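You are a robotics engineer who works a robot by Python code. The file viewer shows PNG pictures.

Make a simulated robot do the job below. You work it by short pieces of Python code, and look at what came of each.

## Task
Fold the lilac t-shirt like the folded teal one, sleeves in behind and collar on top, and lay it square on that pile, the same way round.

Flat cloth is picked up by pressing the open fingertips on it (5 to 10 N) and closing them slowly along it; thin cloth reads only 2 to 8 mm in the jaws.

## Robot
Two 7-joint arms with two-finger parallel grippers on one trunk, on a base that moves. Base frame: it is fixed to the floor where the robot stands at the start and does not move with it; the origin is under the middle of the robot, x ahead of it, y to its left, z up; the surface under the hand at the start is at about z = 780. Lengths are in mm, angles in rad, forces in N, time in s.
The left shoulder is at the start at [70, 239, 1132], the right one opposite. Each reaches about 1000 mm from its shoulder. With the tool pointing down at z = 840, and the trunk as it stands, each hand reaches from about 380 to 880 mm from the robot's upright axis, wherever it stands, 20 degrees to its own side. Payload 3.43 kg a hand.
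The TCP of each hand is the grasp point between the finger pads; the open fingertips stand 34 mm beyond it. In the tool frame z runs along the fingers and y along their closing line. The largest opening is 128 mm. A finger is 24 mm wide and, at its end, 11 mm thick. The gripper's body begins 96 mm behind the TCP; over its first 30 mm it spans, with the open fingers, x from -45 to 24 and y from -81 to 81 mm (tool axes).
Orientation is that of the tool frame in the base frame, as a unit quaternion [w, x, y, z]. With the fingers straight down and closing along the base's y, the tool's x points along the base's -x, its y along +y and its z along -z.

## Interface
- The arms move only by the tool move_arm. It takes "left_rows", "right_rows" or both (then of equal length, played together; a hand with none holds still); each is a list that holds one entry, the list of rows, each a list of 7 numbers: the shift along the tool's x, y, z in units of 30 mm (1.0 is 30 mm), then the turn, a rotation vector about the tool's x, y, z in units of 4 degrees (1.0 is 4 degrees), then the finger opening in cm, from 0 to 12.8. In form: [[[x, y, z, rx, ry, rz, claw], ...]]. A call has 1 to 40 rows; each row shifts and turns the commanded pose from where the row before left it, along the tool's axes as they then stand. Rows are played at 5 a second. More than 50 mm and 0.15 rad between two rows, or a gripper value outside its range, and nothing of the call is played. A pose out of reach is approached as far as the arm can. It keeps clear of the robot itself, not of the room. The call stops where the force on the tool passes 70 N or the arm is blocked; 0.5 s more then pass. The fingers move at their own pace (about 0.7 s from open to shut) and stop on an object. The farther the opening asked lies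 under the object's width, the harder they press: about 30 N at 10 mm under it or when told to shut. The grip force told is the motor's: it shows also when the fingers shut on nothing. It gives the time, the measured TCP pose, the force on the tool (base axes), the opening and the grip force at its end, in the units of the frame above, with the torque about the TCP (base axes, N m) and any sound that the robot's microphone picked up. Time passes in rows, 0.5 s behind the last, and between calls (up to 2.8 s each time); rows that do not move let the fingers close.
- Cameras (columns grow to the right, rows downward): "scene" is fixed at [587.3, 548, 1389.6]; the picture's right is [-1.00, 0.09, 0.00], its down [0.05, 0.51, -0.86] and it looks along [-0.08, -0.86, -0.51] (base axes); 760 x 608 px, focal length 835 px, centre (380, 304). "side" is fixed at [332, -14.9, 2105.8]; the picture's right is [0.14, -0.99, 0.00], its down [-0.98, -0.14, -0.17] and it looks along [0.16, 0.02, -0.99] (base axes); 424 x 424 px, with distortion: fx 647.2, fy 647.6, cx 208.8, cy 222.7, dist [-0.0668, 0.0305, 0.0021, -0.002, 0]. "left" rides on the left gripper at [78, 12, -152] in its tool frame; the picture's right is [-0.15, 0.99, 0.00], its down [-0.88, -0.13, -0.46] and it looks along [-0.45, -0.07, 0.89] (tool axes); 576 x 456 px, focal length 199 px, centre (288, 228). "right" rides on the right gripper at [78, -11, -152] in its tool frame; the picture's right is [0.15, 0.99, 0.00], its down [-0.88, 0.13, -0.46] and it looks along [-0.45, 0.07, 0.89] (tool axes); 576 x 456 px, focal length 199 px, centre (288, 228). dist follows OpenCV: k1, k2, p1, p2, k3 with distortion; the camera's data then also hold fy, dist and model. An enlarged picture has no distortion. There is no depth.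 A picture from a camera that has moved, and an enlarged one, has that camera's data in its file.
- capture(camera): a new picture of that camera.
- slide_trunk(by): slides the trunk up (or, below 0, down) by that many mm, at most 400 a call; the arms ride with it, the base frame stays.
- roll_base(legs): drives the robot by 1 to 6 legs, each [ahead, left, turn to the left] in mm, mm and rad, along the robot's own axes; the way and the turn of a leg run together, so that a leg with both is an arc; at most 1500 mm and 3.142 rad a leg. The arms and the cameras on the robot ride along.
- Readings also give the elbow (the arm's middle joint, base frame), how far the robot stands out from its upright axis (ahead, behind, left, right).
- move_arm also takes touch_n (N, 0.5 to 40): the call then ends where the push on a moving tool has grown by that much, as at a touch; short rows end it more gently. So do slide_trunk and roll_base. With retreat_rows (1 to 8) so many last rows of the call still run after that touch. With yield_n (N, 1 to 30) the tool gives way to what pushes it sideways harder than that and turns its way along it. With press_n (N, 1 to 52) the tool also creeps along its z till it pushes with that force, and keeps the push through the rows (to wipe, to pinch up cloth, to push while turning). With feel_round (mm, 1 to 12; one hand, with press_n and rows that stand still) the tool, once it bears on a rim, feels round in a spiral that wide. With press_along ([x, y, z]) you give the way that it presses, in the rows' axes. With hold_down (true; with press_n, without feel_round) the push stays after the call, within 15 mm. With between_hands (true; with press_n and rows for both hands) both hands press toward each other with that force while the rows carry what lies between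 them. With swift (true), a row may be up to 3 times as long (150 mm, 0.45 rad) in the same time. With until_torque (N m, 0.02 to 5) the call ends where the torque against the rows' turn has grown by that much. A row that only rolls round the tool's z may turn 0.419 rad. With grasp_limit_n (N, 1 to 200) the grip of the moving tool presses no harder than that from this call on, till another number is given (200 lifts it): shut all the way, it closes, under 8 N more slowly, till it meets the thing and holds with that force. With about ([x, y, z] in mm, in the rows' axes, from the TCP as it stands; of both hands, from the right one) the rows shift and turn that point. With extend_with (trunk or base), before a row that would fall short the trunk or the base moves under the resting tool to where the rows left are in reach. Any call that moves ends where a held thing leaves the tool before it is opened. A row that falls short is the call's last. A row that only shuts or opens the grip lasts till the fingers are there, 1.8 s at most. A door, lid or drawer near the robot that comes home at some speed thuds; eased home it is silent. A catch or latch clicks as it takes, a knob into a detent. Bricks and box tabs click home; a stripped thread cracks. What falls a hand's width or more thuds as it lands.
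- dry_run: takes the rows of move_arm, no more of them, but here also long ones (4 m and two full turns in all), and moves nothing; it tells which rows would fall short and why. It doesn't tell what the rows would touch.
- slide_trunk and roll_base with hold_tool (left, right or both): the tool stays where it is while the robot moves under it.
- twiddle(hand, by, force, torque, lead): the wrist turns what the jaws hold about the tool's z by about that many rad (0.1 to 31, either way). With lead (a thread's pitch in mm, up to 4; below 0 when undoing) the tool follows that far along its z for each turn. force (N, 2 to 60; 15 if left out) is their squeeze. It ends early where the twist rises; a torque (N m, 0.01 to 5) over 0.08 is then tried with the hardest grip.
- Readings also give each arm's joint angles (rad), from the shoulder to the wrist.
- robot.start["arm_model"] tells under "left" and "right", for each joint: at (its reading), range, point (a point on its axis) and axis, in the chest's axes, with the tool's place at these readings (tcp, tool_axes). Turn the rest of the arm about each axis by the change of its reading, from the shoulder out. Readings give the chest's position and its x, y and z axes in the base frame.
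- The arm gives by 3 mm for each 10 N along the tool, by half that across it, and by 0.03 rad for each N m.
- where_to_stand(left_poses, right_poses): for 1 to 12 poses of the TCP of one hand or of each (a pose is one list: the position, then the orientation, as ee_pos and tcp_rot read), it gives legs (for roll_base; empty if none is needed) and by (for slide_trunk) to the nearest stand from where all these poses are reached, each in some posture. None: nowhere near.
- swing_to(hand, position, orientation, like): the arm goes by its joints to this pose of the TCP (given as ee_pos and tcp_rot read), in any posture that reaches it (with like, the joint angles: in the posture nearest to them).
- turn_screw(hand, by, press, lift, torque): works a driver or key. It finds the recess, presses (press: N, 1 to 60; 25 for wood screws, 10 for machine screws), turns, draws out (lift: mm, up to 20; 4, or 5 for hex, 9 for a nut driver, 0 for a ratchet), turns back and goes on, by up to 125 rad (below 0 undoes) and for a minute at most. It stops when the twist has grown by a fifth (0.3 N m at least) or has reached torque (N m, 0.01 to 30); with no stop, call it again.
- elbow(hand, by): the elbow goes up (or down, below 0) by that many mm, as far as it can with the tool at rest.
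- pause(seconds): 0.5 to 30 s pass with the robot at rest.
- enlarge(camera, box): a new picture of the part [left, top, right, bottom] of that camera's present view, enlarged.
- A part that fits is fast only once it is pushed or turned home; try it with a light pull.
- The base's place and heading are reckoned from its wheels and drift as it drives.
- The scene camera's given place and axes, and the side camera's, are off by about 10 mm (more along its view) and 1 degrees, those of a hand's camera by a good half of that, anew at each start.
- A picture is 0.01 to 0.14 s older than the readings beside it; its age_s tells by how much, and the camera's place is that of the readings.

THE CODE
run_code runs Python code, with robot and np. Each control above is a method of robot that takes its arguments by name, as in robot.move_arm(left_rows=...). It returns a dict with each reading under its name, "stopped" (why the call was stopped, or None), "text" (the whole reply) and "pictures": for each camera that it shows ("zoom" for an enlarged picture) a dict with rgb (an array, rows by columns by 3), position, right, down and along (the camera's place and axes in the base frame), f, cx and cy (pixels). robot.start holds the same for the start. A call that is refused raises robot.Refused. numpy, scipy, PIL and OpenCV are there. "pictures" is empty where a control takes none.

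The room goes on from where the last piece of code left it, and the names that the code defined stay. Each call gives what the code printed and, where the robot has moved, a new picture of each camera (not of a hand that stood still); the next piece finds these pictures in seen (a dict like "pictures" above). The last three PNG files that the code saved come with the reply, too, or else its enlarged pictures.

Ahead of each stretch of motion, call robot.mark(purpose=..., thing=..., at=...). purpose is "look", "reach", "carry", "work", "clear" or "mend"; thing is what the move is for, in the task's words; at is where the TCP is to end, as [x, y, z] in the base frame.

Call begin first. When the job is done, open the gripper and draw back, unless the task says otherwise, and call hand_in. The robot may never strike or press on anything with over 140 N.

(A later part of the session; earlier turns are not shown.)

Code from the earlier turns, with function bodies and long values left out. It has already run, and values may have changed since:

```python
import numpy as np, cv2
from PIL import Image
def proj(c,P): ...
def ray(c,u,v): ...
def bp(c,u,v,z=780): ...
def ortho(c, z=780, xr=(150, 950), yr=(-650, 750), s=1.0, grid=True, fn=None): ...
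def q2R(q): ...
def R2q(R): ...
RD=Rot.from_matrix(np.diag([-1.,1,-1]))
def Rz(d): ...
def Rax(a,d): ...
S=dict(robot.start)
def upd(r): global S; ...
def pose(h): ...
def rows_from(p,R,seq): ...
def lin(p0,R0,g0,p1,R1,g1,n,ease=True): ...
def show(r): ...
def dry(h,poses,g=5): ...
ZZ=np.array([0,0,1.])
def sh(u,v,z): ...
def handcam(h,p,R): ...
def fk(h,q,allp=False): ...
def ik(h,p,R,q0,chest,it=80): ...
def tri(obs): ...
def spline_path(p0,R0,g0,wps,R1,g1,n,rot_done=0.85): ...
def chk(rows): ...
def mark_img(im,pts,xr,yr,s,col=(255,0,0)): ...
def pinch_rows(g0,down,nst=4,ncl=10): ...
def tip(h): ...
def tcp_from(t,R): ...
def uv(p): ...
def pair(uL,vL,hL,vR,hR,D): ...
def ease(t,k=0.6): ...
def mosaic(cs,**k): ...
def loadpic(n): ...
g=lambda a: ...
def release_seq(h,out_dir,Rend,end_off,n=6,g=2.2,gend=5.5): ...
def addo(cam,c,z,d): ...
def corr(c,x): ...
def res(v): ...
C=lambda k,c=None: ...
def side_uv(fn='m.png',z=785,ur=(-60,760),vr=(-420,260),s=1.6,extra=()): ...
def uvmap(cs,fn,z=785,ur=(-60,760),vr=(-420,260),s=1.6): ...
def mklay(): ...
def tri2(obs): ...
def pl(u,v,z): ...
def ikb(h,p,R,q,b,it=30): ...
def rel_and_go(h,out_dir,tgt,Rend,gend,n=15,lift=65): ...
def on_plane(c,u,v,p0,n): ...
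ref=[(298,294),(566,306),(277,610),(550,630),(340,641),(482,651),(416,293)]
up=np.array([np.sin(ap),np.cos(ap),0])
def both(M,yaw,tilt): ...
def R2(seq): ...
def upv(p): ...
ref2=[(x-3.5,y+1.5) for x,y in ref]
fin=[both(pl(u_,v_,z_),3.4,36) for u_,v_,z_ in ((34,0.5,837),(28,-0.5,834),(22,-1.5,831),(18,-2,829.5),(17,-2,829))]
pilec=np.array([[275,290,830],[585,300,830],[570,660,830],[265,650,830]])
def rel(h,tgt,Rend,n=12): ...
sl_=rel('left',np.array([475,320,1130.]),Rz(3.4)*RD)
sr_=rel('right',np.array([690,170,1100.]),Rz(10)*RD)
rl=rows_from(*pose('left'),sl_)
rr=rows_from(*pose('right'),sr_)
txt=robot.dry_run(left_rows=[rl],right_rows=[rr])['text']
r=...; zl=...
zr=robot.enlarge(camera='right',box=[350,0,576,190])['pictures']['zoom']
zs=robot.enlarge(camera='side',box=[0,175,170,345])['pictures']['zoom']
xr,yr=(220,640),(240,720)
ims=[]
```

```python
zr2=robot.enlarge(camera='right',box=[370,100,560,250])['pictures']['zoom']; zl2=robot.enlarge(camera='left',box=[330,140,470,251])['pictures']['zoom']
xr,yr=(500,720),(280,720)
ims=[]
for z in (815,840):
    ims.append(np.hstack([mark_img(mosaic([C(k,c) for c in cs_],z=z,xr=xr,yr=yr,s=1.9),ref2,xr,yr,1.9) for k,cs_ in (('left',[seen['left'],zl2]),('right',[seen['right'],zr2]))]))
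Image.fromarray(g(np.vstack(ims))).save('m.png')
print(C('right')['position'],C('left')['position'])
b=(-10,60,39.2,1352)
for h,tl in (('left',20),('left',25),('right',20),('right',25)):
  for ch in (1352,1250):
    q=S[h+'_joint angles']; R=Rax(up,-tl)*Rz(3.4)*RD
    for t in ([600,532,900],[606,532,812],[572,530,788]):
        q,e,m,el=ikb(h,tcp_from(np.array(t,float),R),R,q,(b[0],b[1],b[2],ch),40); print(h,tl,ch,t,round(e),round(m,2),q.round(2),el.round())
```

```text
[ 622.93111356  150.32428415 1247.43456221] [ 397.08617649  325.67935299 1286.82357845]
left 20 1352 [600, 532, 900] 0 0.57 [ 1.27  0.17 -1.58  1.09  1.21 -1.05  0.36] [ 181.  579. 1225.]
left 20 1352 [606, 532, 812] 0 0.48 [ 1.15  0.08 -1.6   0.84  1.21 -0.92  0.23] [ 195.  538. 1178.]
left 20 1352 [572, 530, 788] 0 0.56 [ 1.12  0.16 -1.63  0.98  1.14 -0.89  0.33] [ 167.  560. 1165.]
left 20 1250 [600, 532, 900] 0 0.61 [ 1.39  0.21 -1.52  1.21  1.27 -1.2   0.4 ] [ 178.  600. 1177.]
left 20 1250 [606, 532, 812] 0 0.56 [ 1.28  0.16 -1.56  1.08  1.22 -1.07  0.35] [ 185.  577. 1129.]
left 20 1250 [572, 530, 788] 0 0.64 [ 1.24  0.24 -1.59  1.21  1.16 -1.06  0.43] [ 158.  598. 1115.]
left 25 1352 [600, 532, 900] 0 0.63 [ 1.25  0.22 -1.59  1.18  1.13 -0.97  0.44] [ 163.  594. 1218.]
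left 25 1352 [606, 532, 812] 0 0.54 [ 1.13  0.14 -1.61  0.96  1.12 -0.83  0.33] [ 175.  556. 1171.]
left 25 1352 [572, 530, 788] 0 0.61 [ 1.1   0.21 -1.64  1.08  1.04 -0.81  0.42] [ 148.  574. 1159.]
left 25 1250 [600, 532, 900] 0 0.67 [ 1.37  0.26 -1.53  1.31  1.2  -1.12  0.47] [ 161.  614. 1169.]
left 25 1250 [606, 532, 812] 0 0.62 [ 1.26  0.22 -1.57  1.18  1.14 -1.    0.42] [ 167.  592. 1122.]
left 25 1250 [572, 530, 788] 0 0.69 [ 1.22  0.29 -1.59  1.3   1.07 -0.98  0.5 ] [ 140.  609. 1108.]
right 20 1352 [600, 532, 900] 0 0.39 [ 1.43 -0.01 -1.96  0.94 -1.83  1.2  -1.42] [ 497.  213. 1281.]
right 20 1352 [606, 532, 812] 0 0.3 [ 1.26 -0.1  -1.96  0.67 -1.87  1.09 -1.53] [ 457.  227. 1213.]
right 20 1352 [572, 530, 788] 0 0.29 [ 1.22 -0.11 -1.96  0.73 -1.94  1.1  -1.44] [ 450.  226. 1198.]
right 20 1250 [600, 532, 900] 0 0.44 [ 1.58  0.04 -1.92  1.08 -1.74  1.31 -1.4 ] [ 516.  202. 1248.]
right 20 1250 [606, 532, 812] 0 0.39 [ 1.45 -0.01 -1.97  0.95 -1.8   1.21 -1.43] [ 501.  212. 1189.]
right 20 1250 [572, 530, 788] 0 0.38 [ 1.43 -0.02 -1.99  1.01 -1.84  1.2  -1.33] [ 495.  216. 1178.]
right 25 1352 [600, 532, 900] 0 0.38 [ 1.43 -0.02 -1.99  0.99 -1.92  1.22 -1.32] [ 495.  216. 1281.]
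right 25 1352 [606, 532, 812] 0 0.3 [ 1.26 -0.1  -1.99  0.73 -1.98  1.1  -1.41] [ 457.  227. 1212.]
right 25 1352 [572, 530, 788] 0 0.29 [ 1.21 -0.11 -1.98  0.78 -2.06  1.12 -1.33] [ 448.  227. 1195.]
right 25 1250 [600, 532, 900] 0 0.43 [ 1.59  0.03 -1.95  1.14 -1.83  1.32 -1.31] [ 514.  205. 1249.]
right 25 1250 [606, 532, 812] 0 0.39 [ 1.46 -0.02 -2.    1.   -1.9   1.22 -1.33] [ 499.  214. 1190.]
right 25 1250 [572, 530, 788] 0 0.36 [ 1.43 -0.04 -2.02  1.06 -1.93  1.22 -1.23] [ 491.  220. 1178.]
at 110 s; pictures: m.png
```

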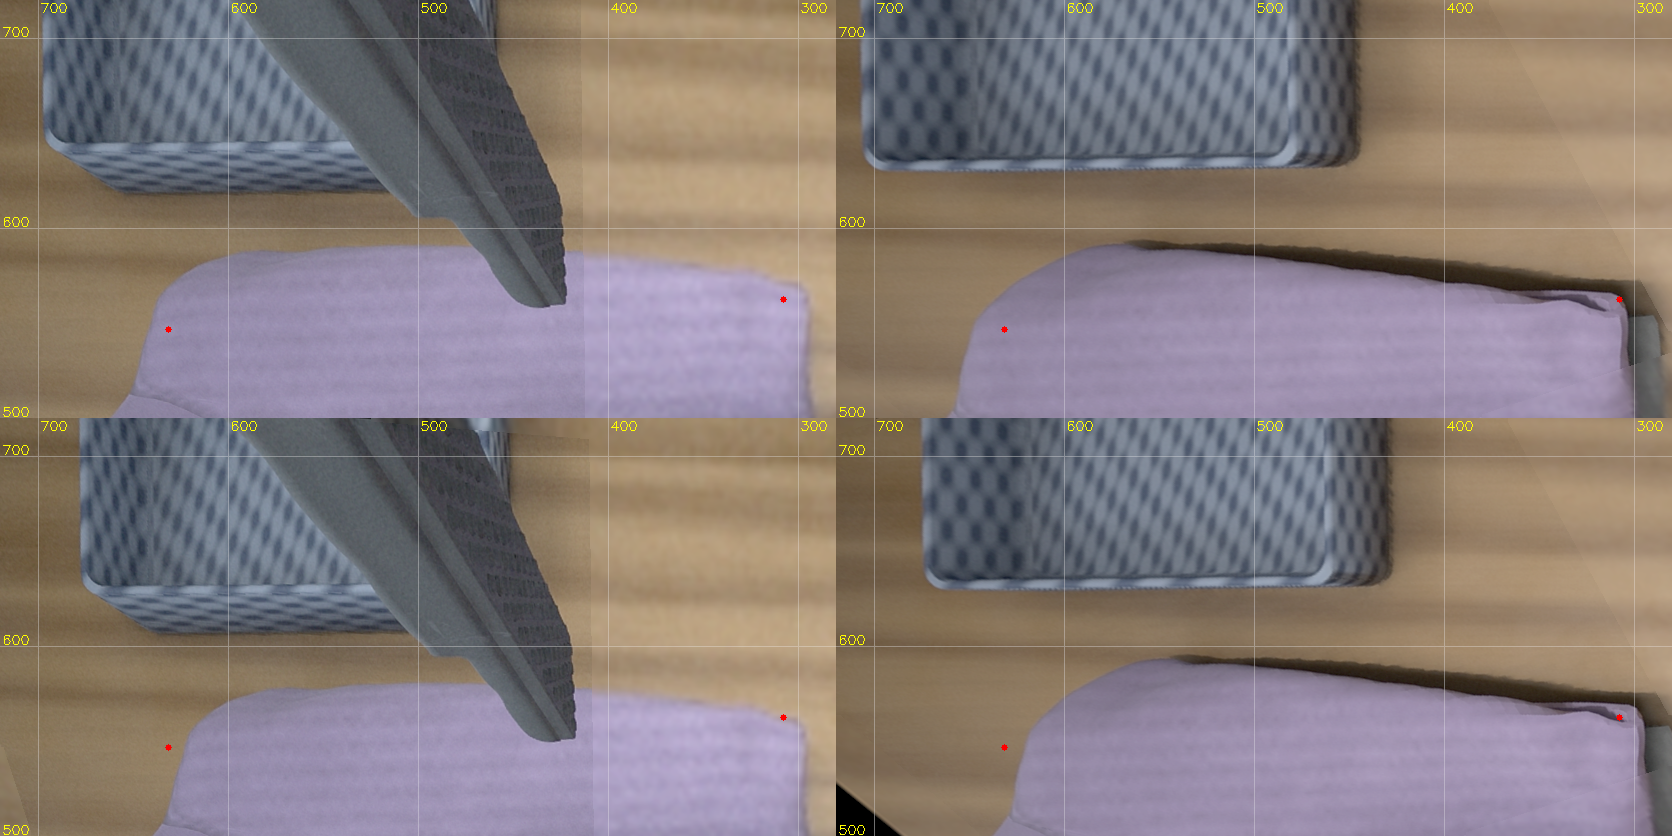

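```python
RT=Rax(up,-14)*Rz(2)*RD
p,R=pose('left'); tgt=tcp_from(np.array([608.,536,858]),RT)
seq=spline_path(p,R,9.0,[tgt+[-12,-25,90],tgt],RT,7.0,13)
rl=rows_from(p,R,seq); print(chk(rl))
ext=[(tcp_from(np.array(t,float),RT),RT,7.0) for t in ([609,536,810],[555,534,832])]
txt=robot.dry_run(left_rows=[rows_from(p,R,seq+ext)])['text']; print(txt)
if 'every row is in reach' in txt:
    robot.mark(purpose='mend',thing='lilac t-shirt, tuck in the bulging far edge',at=tgt.tolist())
    r=upd(robot.move_arm(left_rows=[rl])); show(r); print(tip('left'))
    zl3=robot.enlarge(camera='left',box=[110,60,470,345])['pictures']['zoom']; zr3=robot.enlarge(camera='right',box=[370,90,560,240])['pictures']['zoom']
    Image.fromarray(g(zl3['rgb'])).resize((1152,912),Image.LANCZOS).save('a.png'); Image.fromarray(g(zr3['rgb'])).resize((1152,912),Image.LANCZOS).save('b.png')
    xr,yr=(480,700),(380,700)
    Image.fromarray(g(np.hstack([mark_img(mosaic([C('left',zl3)],z=z,xr=xr,yr=yr,s=2.4),ref2,xr,yr,2.4) for z in (815,838)]))).save('m.png')
```

```text
(36.5, 0.022)
every row is in reach
stopped None
time 113.9
left_ee_pos [599.5, 535.6, 890.7]
left_force [0.0, -0.1, 0.3]
left_grip_width 71.6
left_grasp_force 0.1
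left_joint angles [1.241, 0.054, -1.588, 0.826, 1.3, -1.077, 0.175]
left_elbow [211.0, 538.0, 1213.0]
right_ee_pos [689.6, 171.2, 1098.8]
right_force [-0.6, -0.3, 0.0]
right_grip_width 89.6
right_grasp_force 0.0
right_joint angles [1.758, 0.916, -1.885, 1.714, -1.484, 1.405, -1.857]
right_elbow [613.0, -153.0, 1396.0]
robot x, y, heading [-15.6, 57.8, 0.687]
chest position [-7.4, 62.0, 1352.0]
[607.79734894 535.95308736 857.72987216]
at 114 s; pictures: scene, left, side, a.png, b.png, m.png
```

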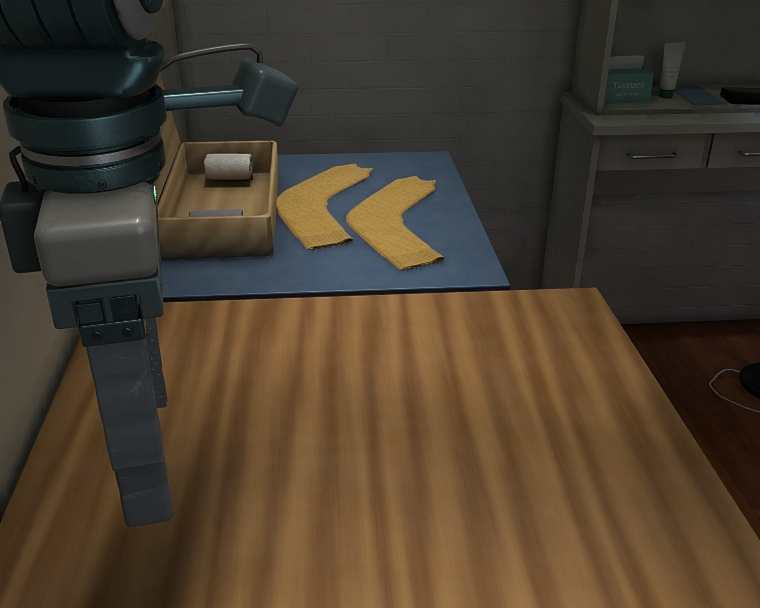

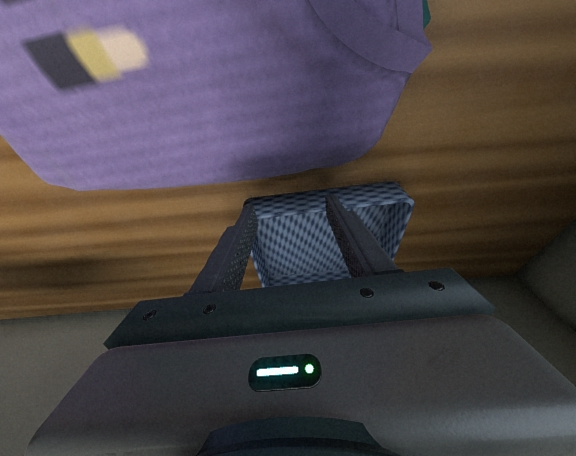

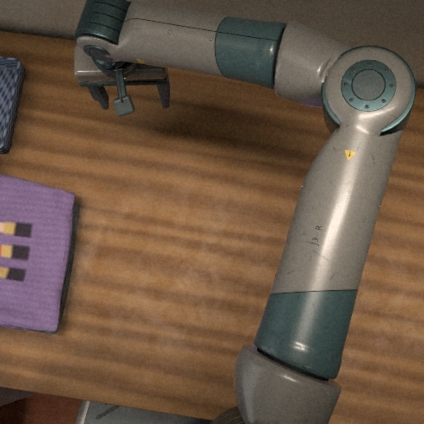

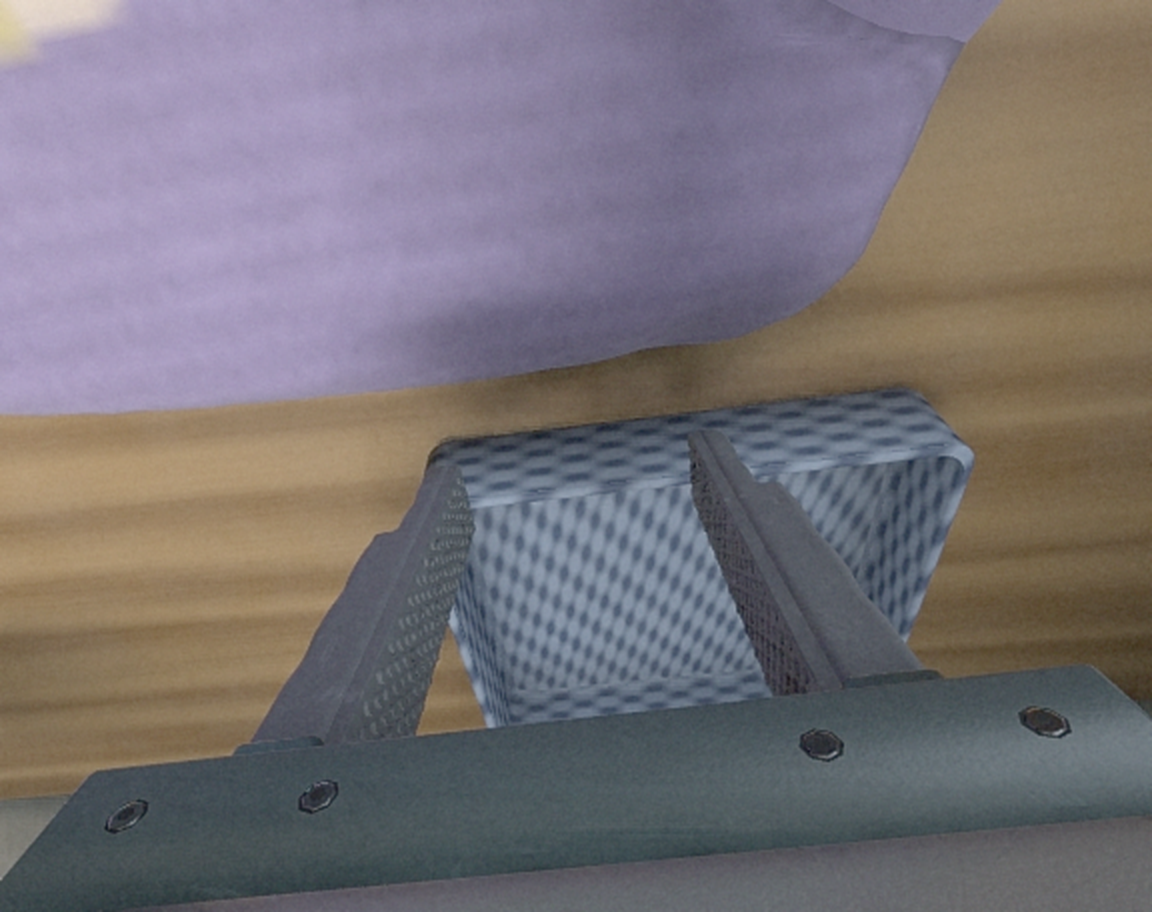

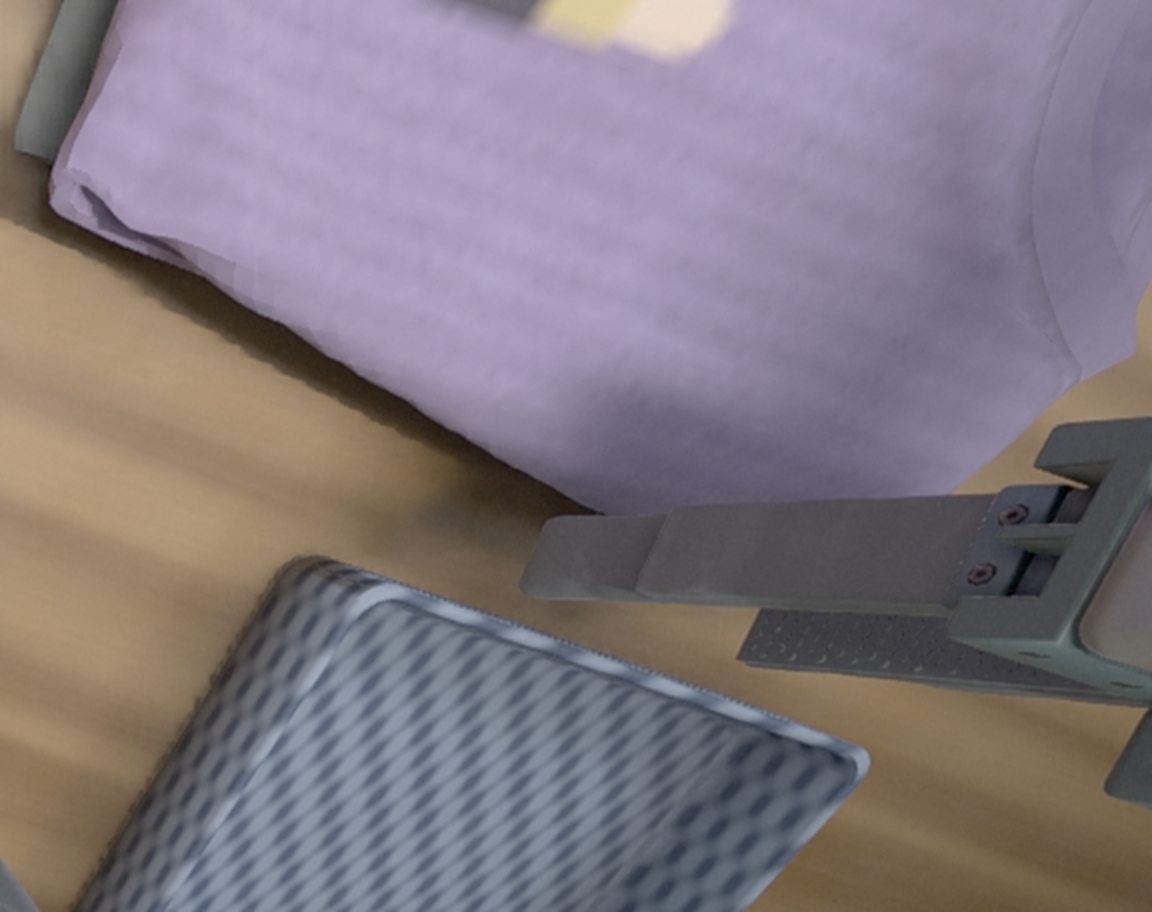

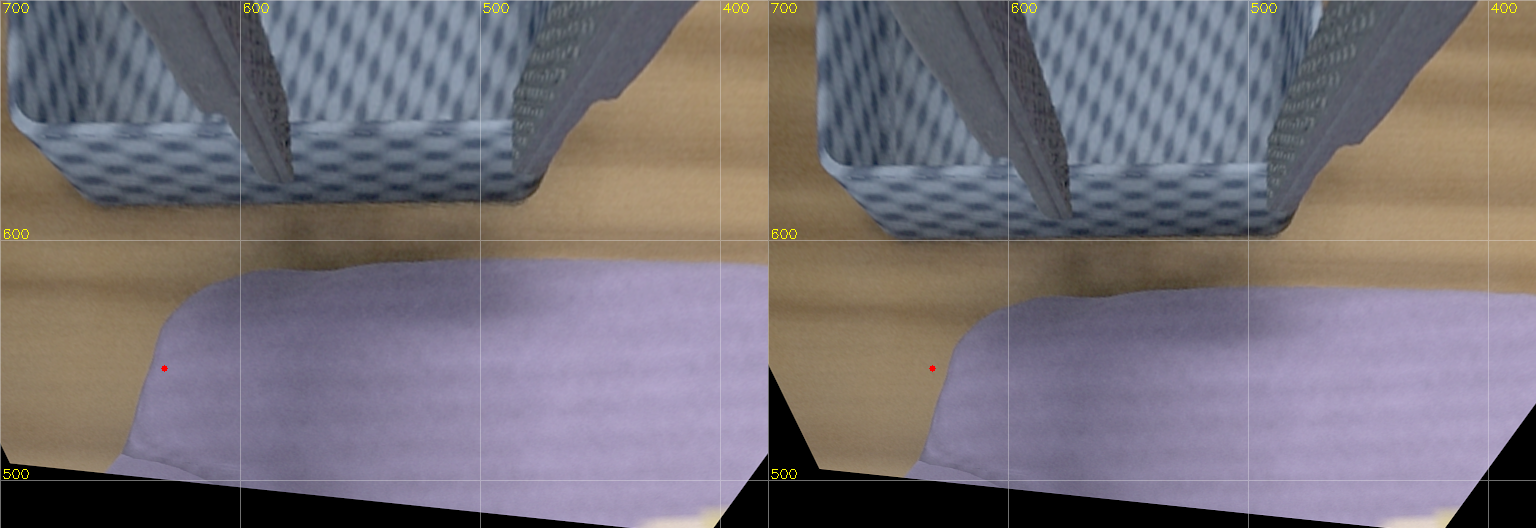

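```python
pts=[(608.5,536,842),(609,536,822),(609,536,806),(608,536,798),(603,536,798),(597,536,800),(591,535.5,803),(585,535,807),(579,535,812),(574,535,817)]
seq=[(tcp_from(np.array(t,float),RT),RT,7.0) for t in pts]
robot.mark(purpose='mend',thing='lilac t-shirt, tuck in the bulging far edge',at=seq[-1][0].tolist())
r=upd(robot.move_arm(left_rows=[rows_from(*pose('left'),seq)],touch_n=5)); print(r['stopped'],tip('left'),r['left_force'])
def views():
    global zl3,zr3
    zl3=robot.enlarge(camera='left',box=[110,60,470,345])['pictures']['zoom']; zr3=robot.enlarge(camera='right',box=[350,20,576,200])['pictures']['zoom']
    Image.fromarray(g(zl3['rgb'])).resize((1152,912),Image.LANCZOS).save('a.png'); Image.fromarray(g(zr3['rgb'])).resize((1152,912),Image.LANCZOS).save('b.png')
    xr,yr=(380,680),(270,700)
    Image.fromarray(g(np.hstack([mark_img(mosaic([C('right',c)],z=825,xr=xr,yr=yr,s=1.9),ref2,xr,yr,1.9) for c in (zr,zr3)]))).save('m.png')
views()
```

```text
None [573.28631975 534.8864974  817.48272946] [0.8, 0.4, 0.0]
at 119 s; pictures: scene, left, side, a.png, b.png, m.png
```

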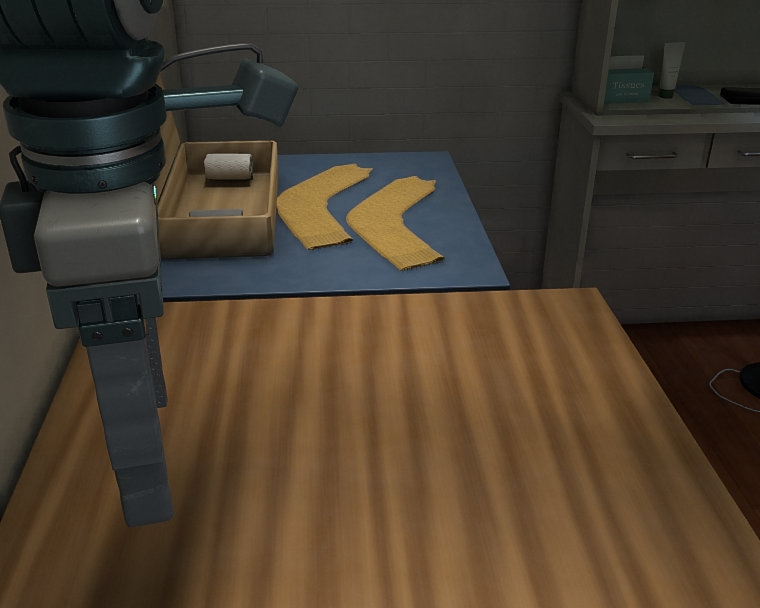

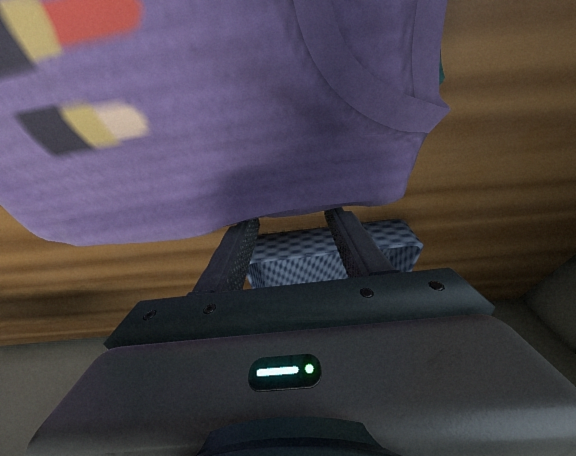

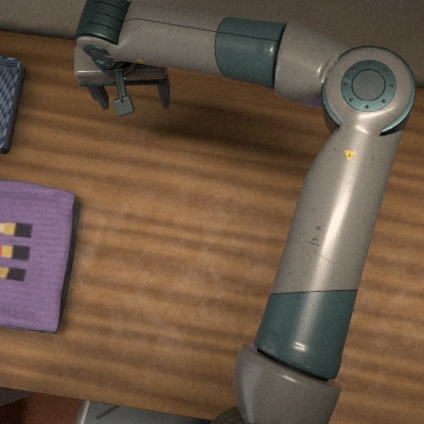

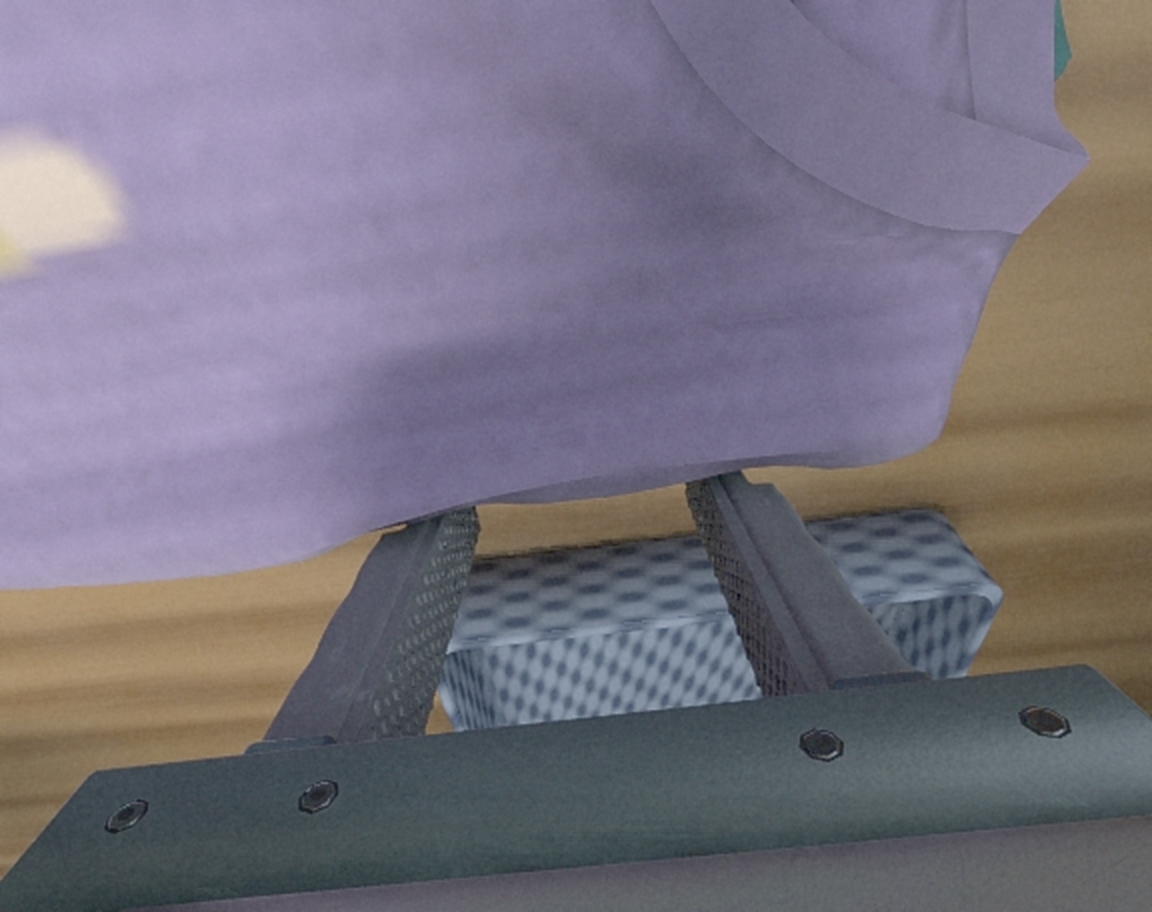

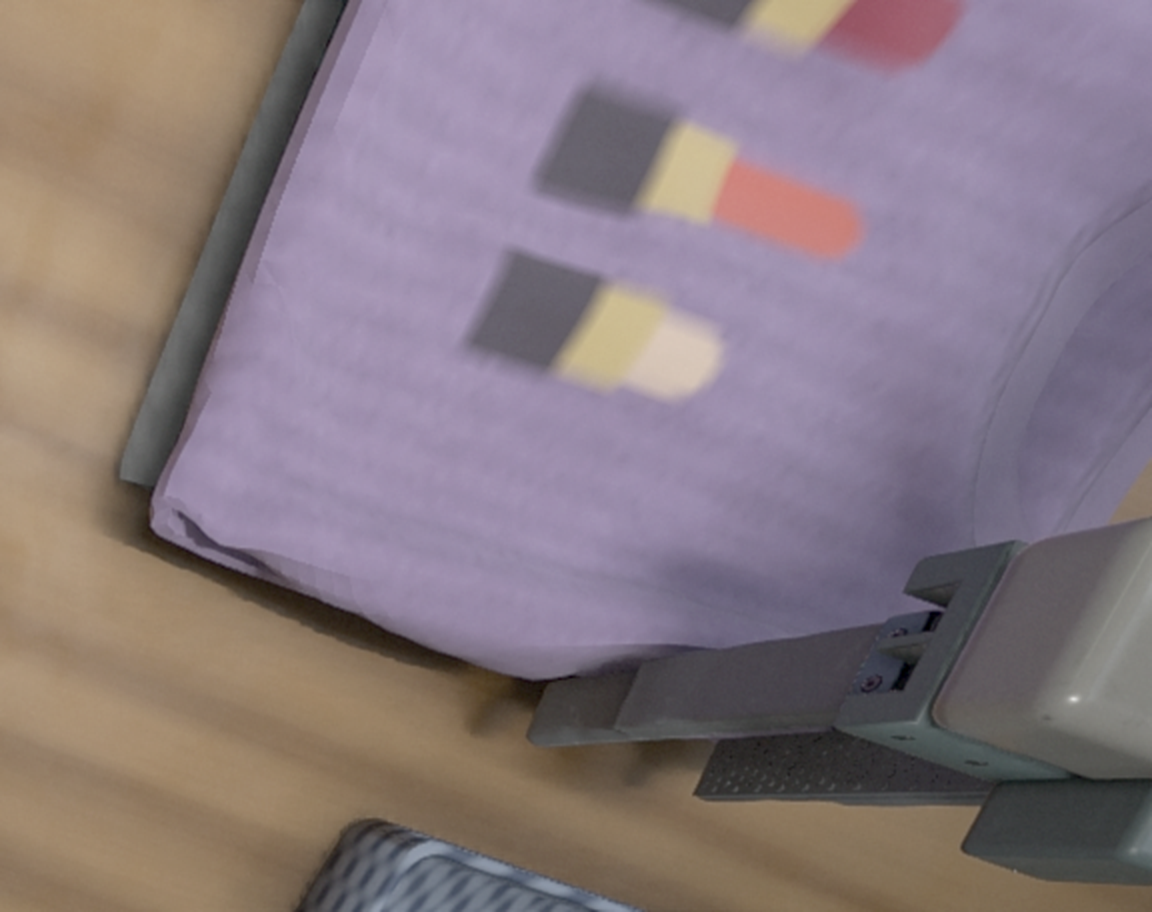

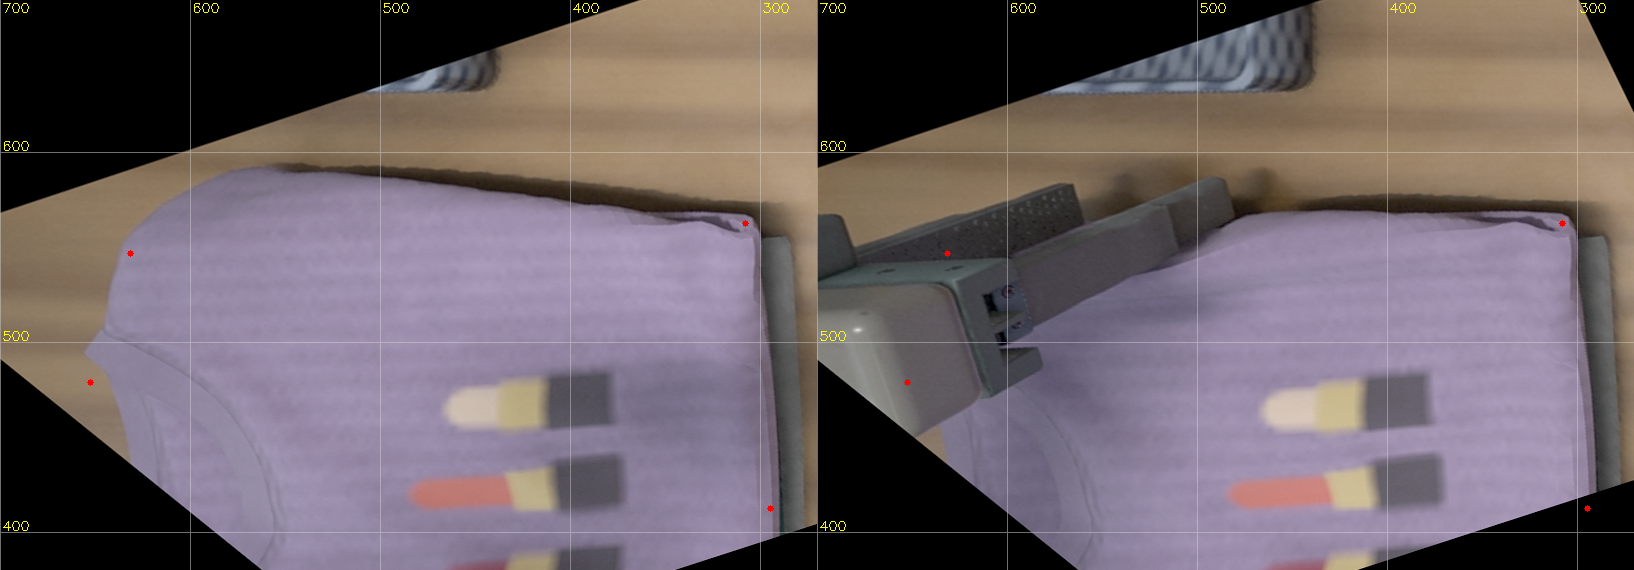

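```python
pts=[(571,535,822),(567,535,827),(562,534.5,829.5),(557,534,830),(552,534,830)]
seq=[(tcp_from(np.array(t,float),RT),RT,7.0) for t in pts]
robot.mark(purpose='mend',thing='lilac t-shirt, tuck in the bulging far edge',at=seq[-1][0].tolist())
r=upd(robot.move_arm(left_rows=[rows_from(*pose('left'),seq)],touch_n=4)); print(r['stopped'],tip('left'),r['left_force'])
views()
```

```text
None [551.93001926 533.92773672 829.31388437] [0.8, -0.3, 0.1]
at 122 s; pictures: scene, left, side, a.png, b.png, m.png
```

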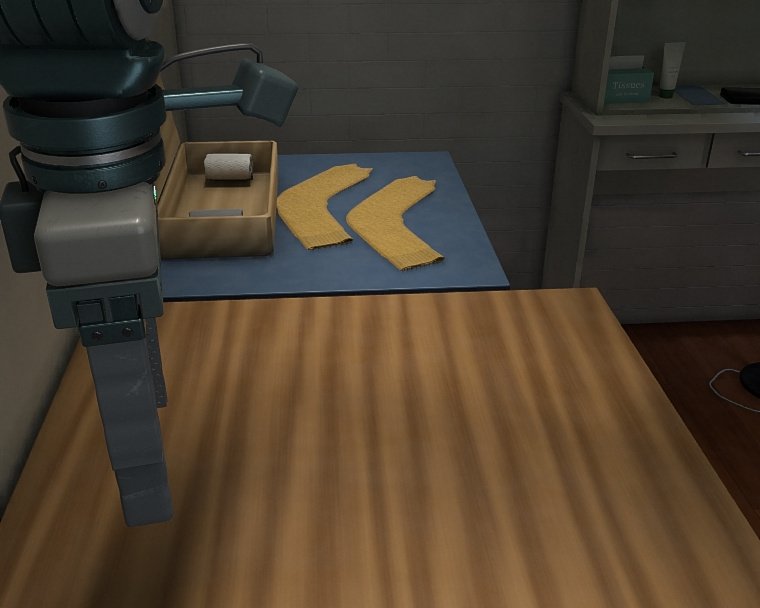

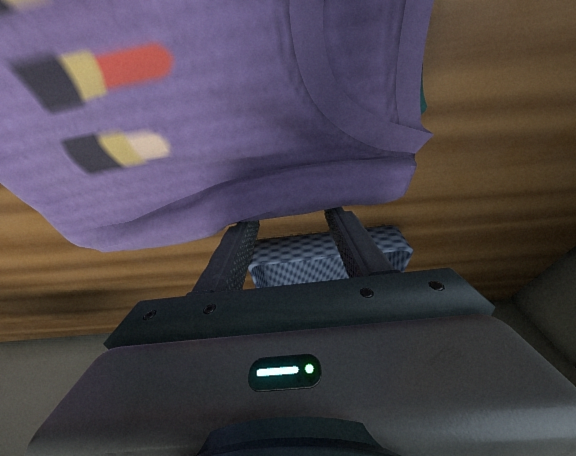

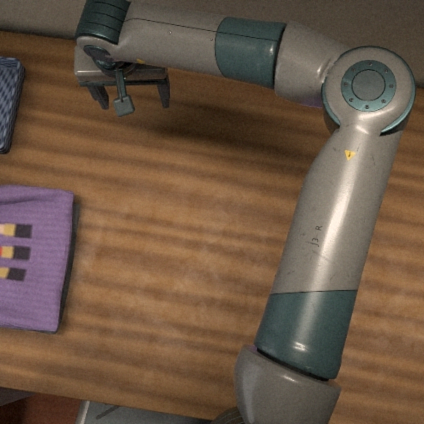

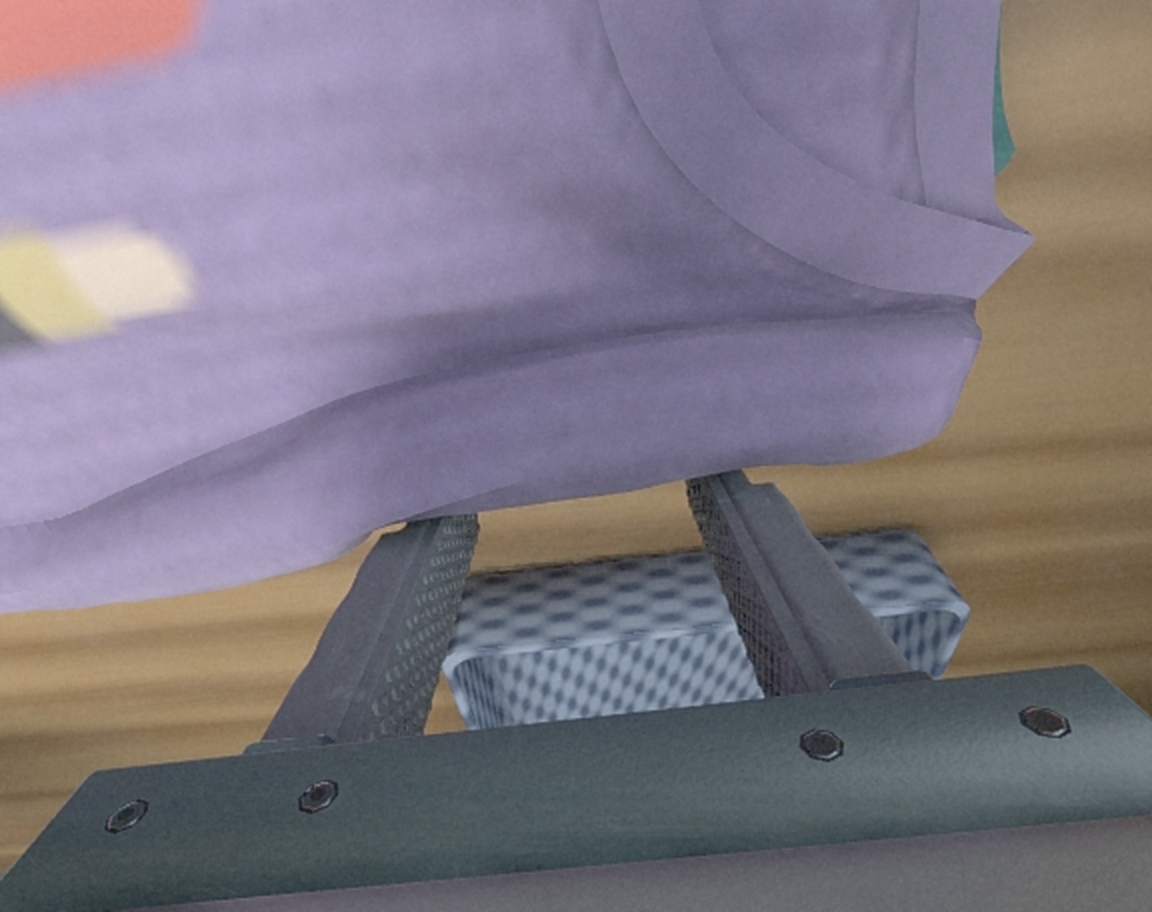

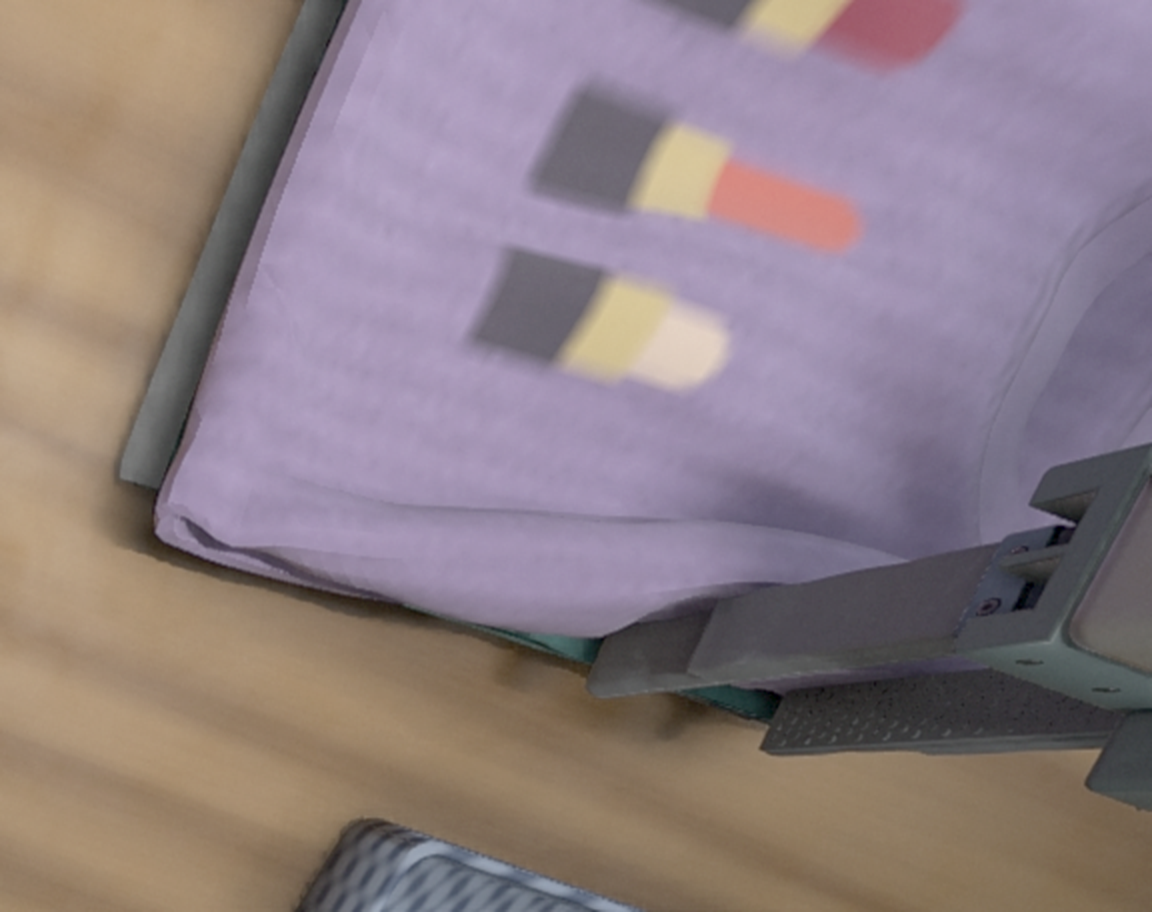

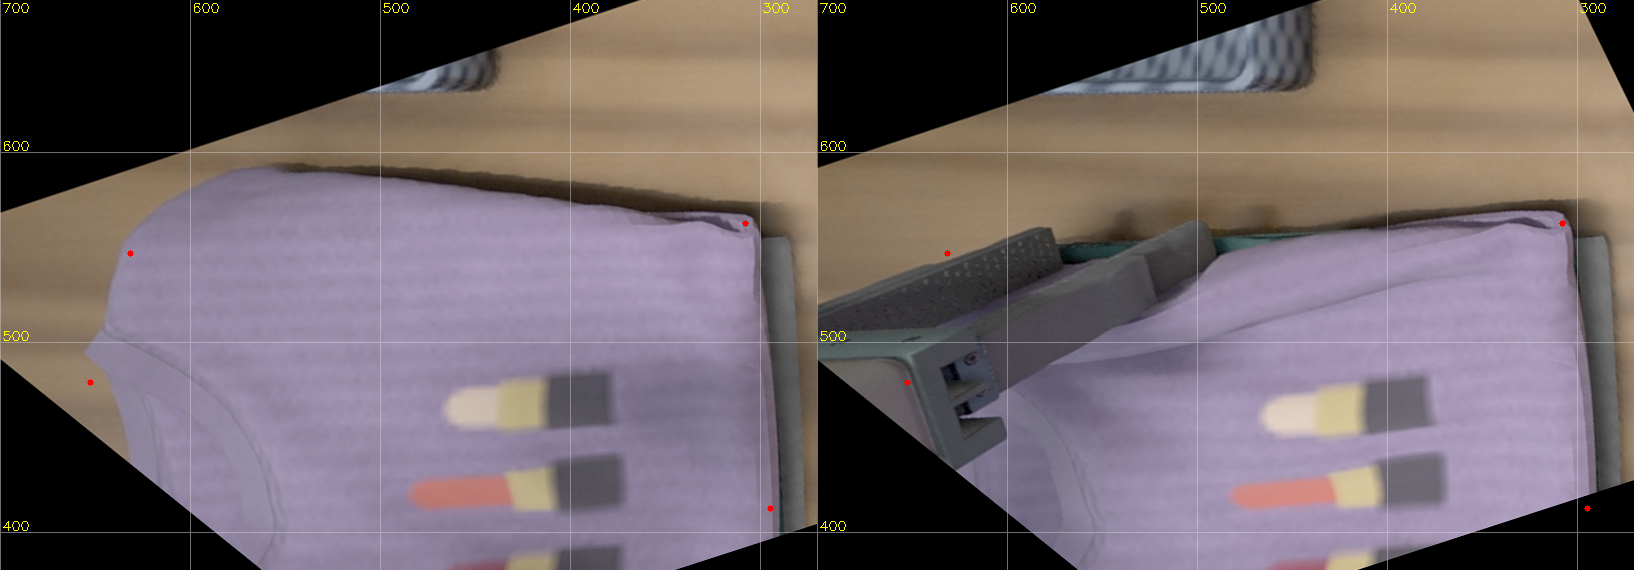

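```python
pts=[(557,534,830.5),(565,534,831),(575,534.5,832),(586,535,835),(596,535,843),(602,535,858),(604,535,878),(604,535,895)]
seq=[(tcp_from(np.array(t,float),RT),RT,7.0) for t in pts]
robot.mark(purpose='clear',thing='lilac t-shirt, far edge',at=seq[-1][0].tolist())
r=upd(robot.move_arm(left_rows=[rows_from(*pose('left'),seq)])); print(r['stopped'],tip('left'),r['left_force'])
```

```text
None [604.25872822 534.59314998 895.19574896] [0.4, -0.2, 0.0]
at 124 s; pictures: scene, left, side
```

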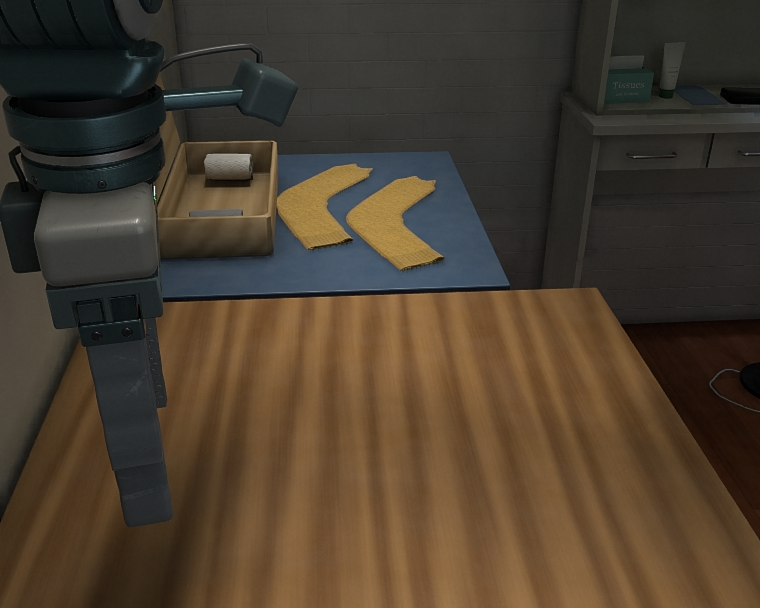

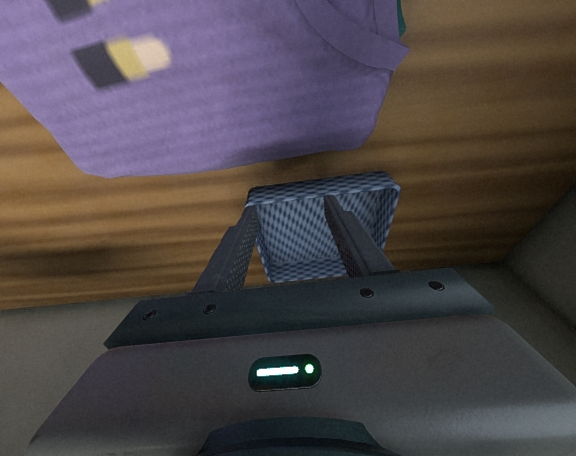

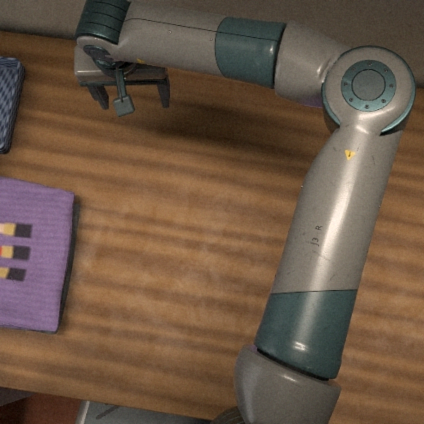

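```python
views()
```

```text
at 124 s; pictures: a.png, b.png, m.png
```

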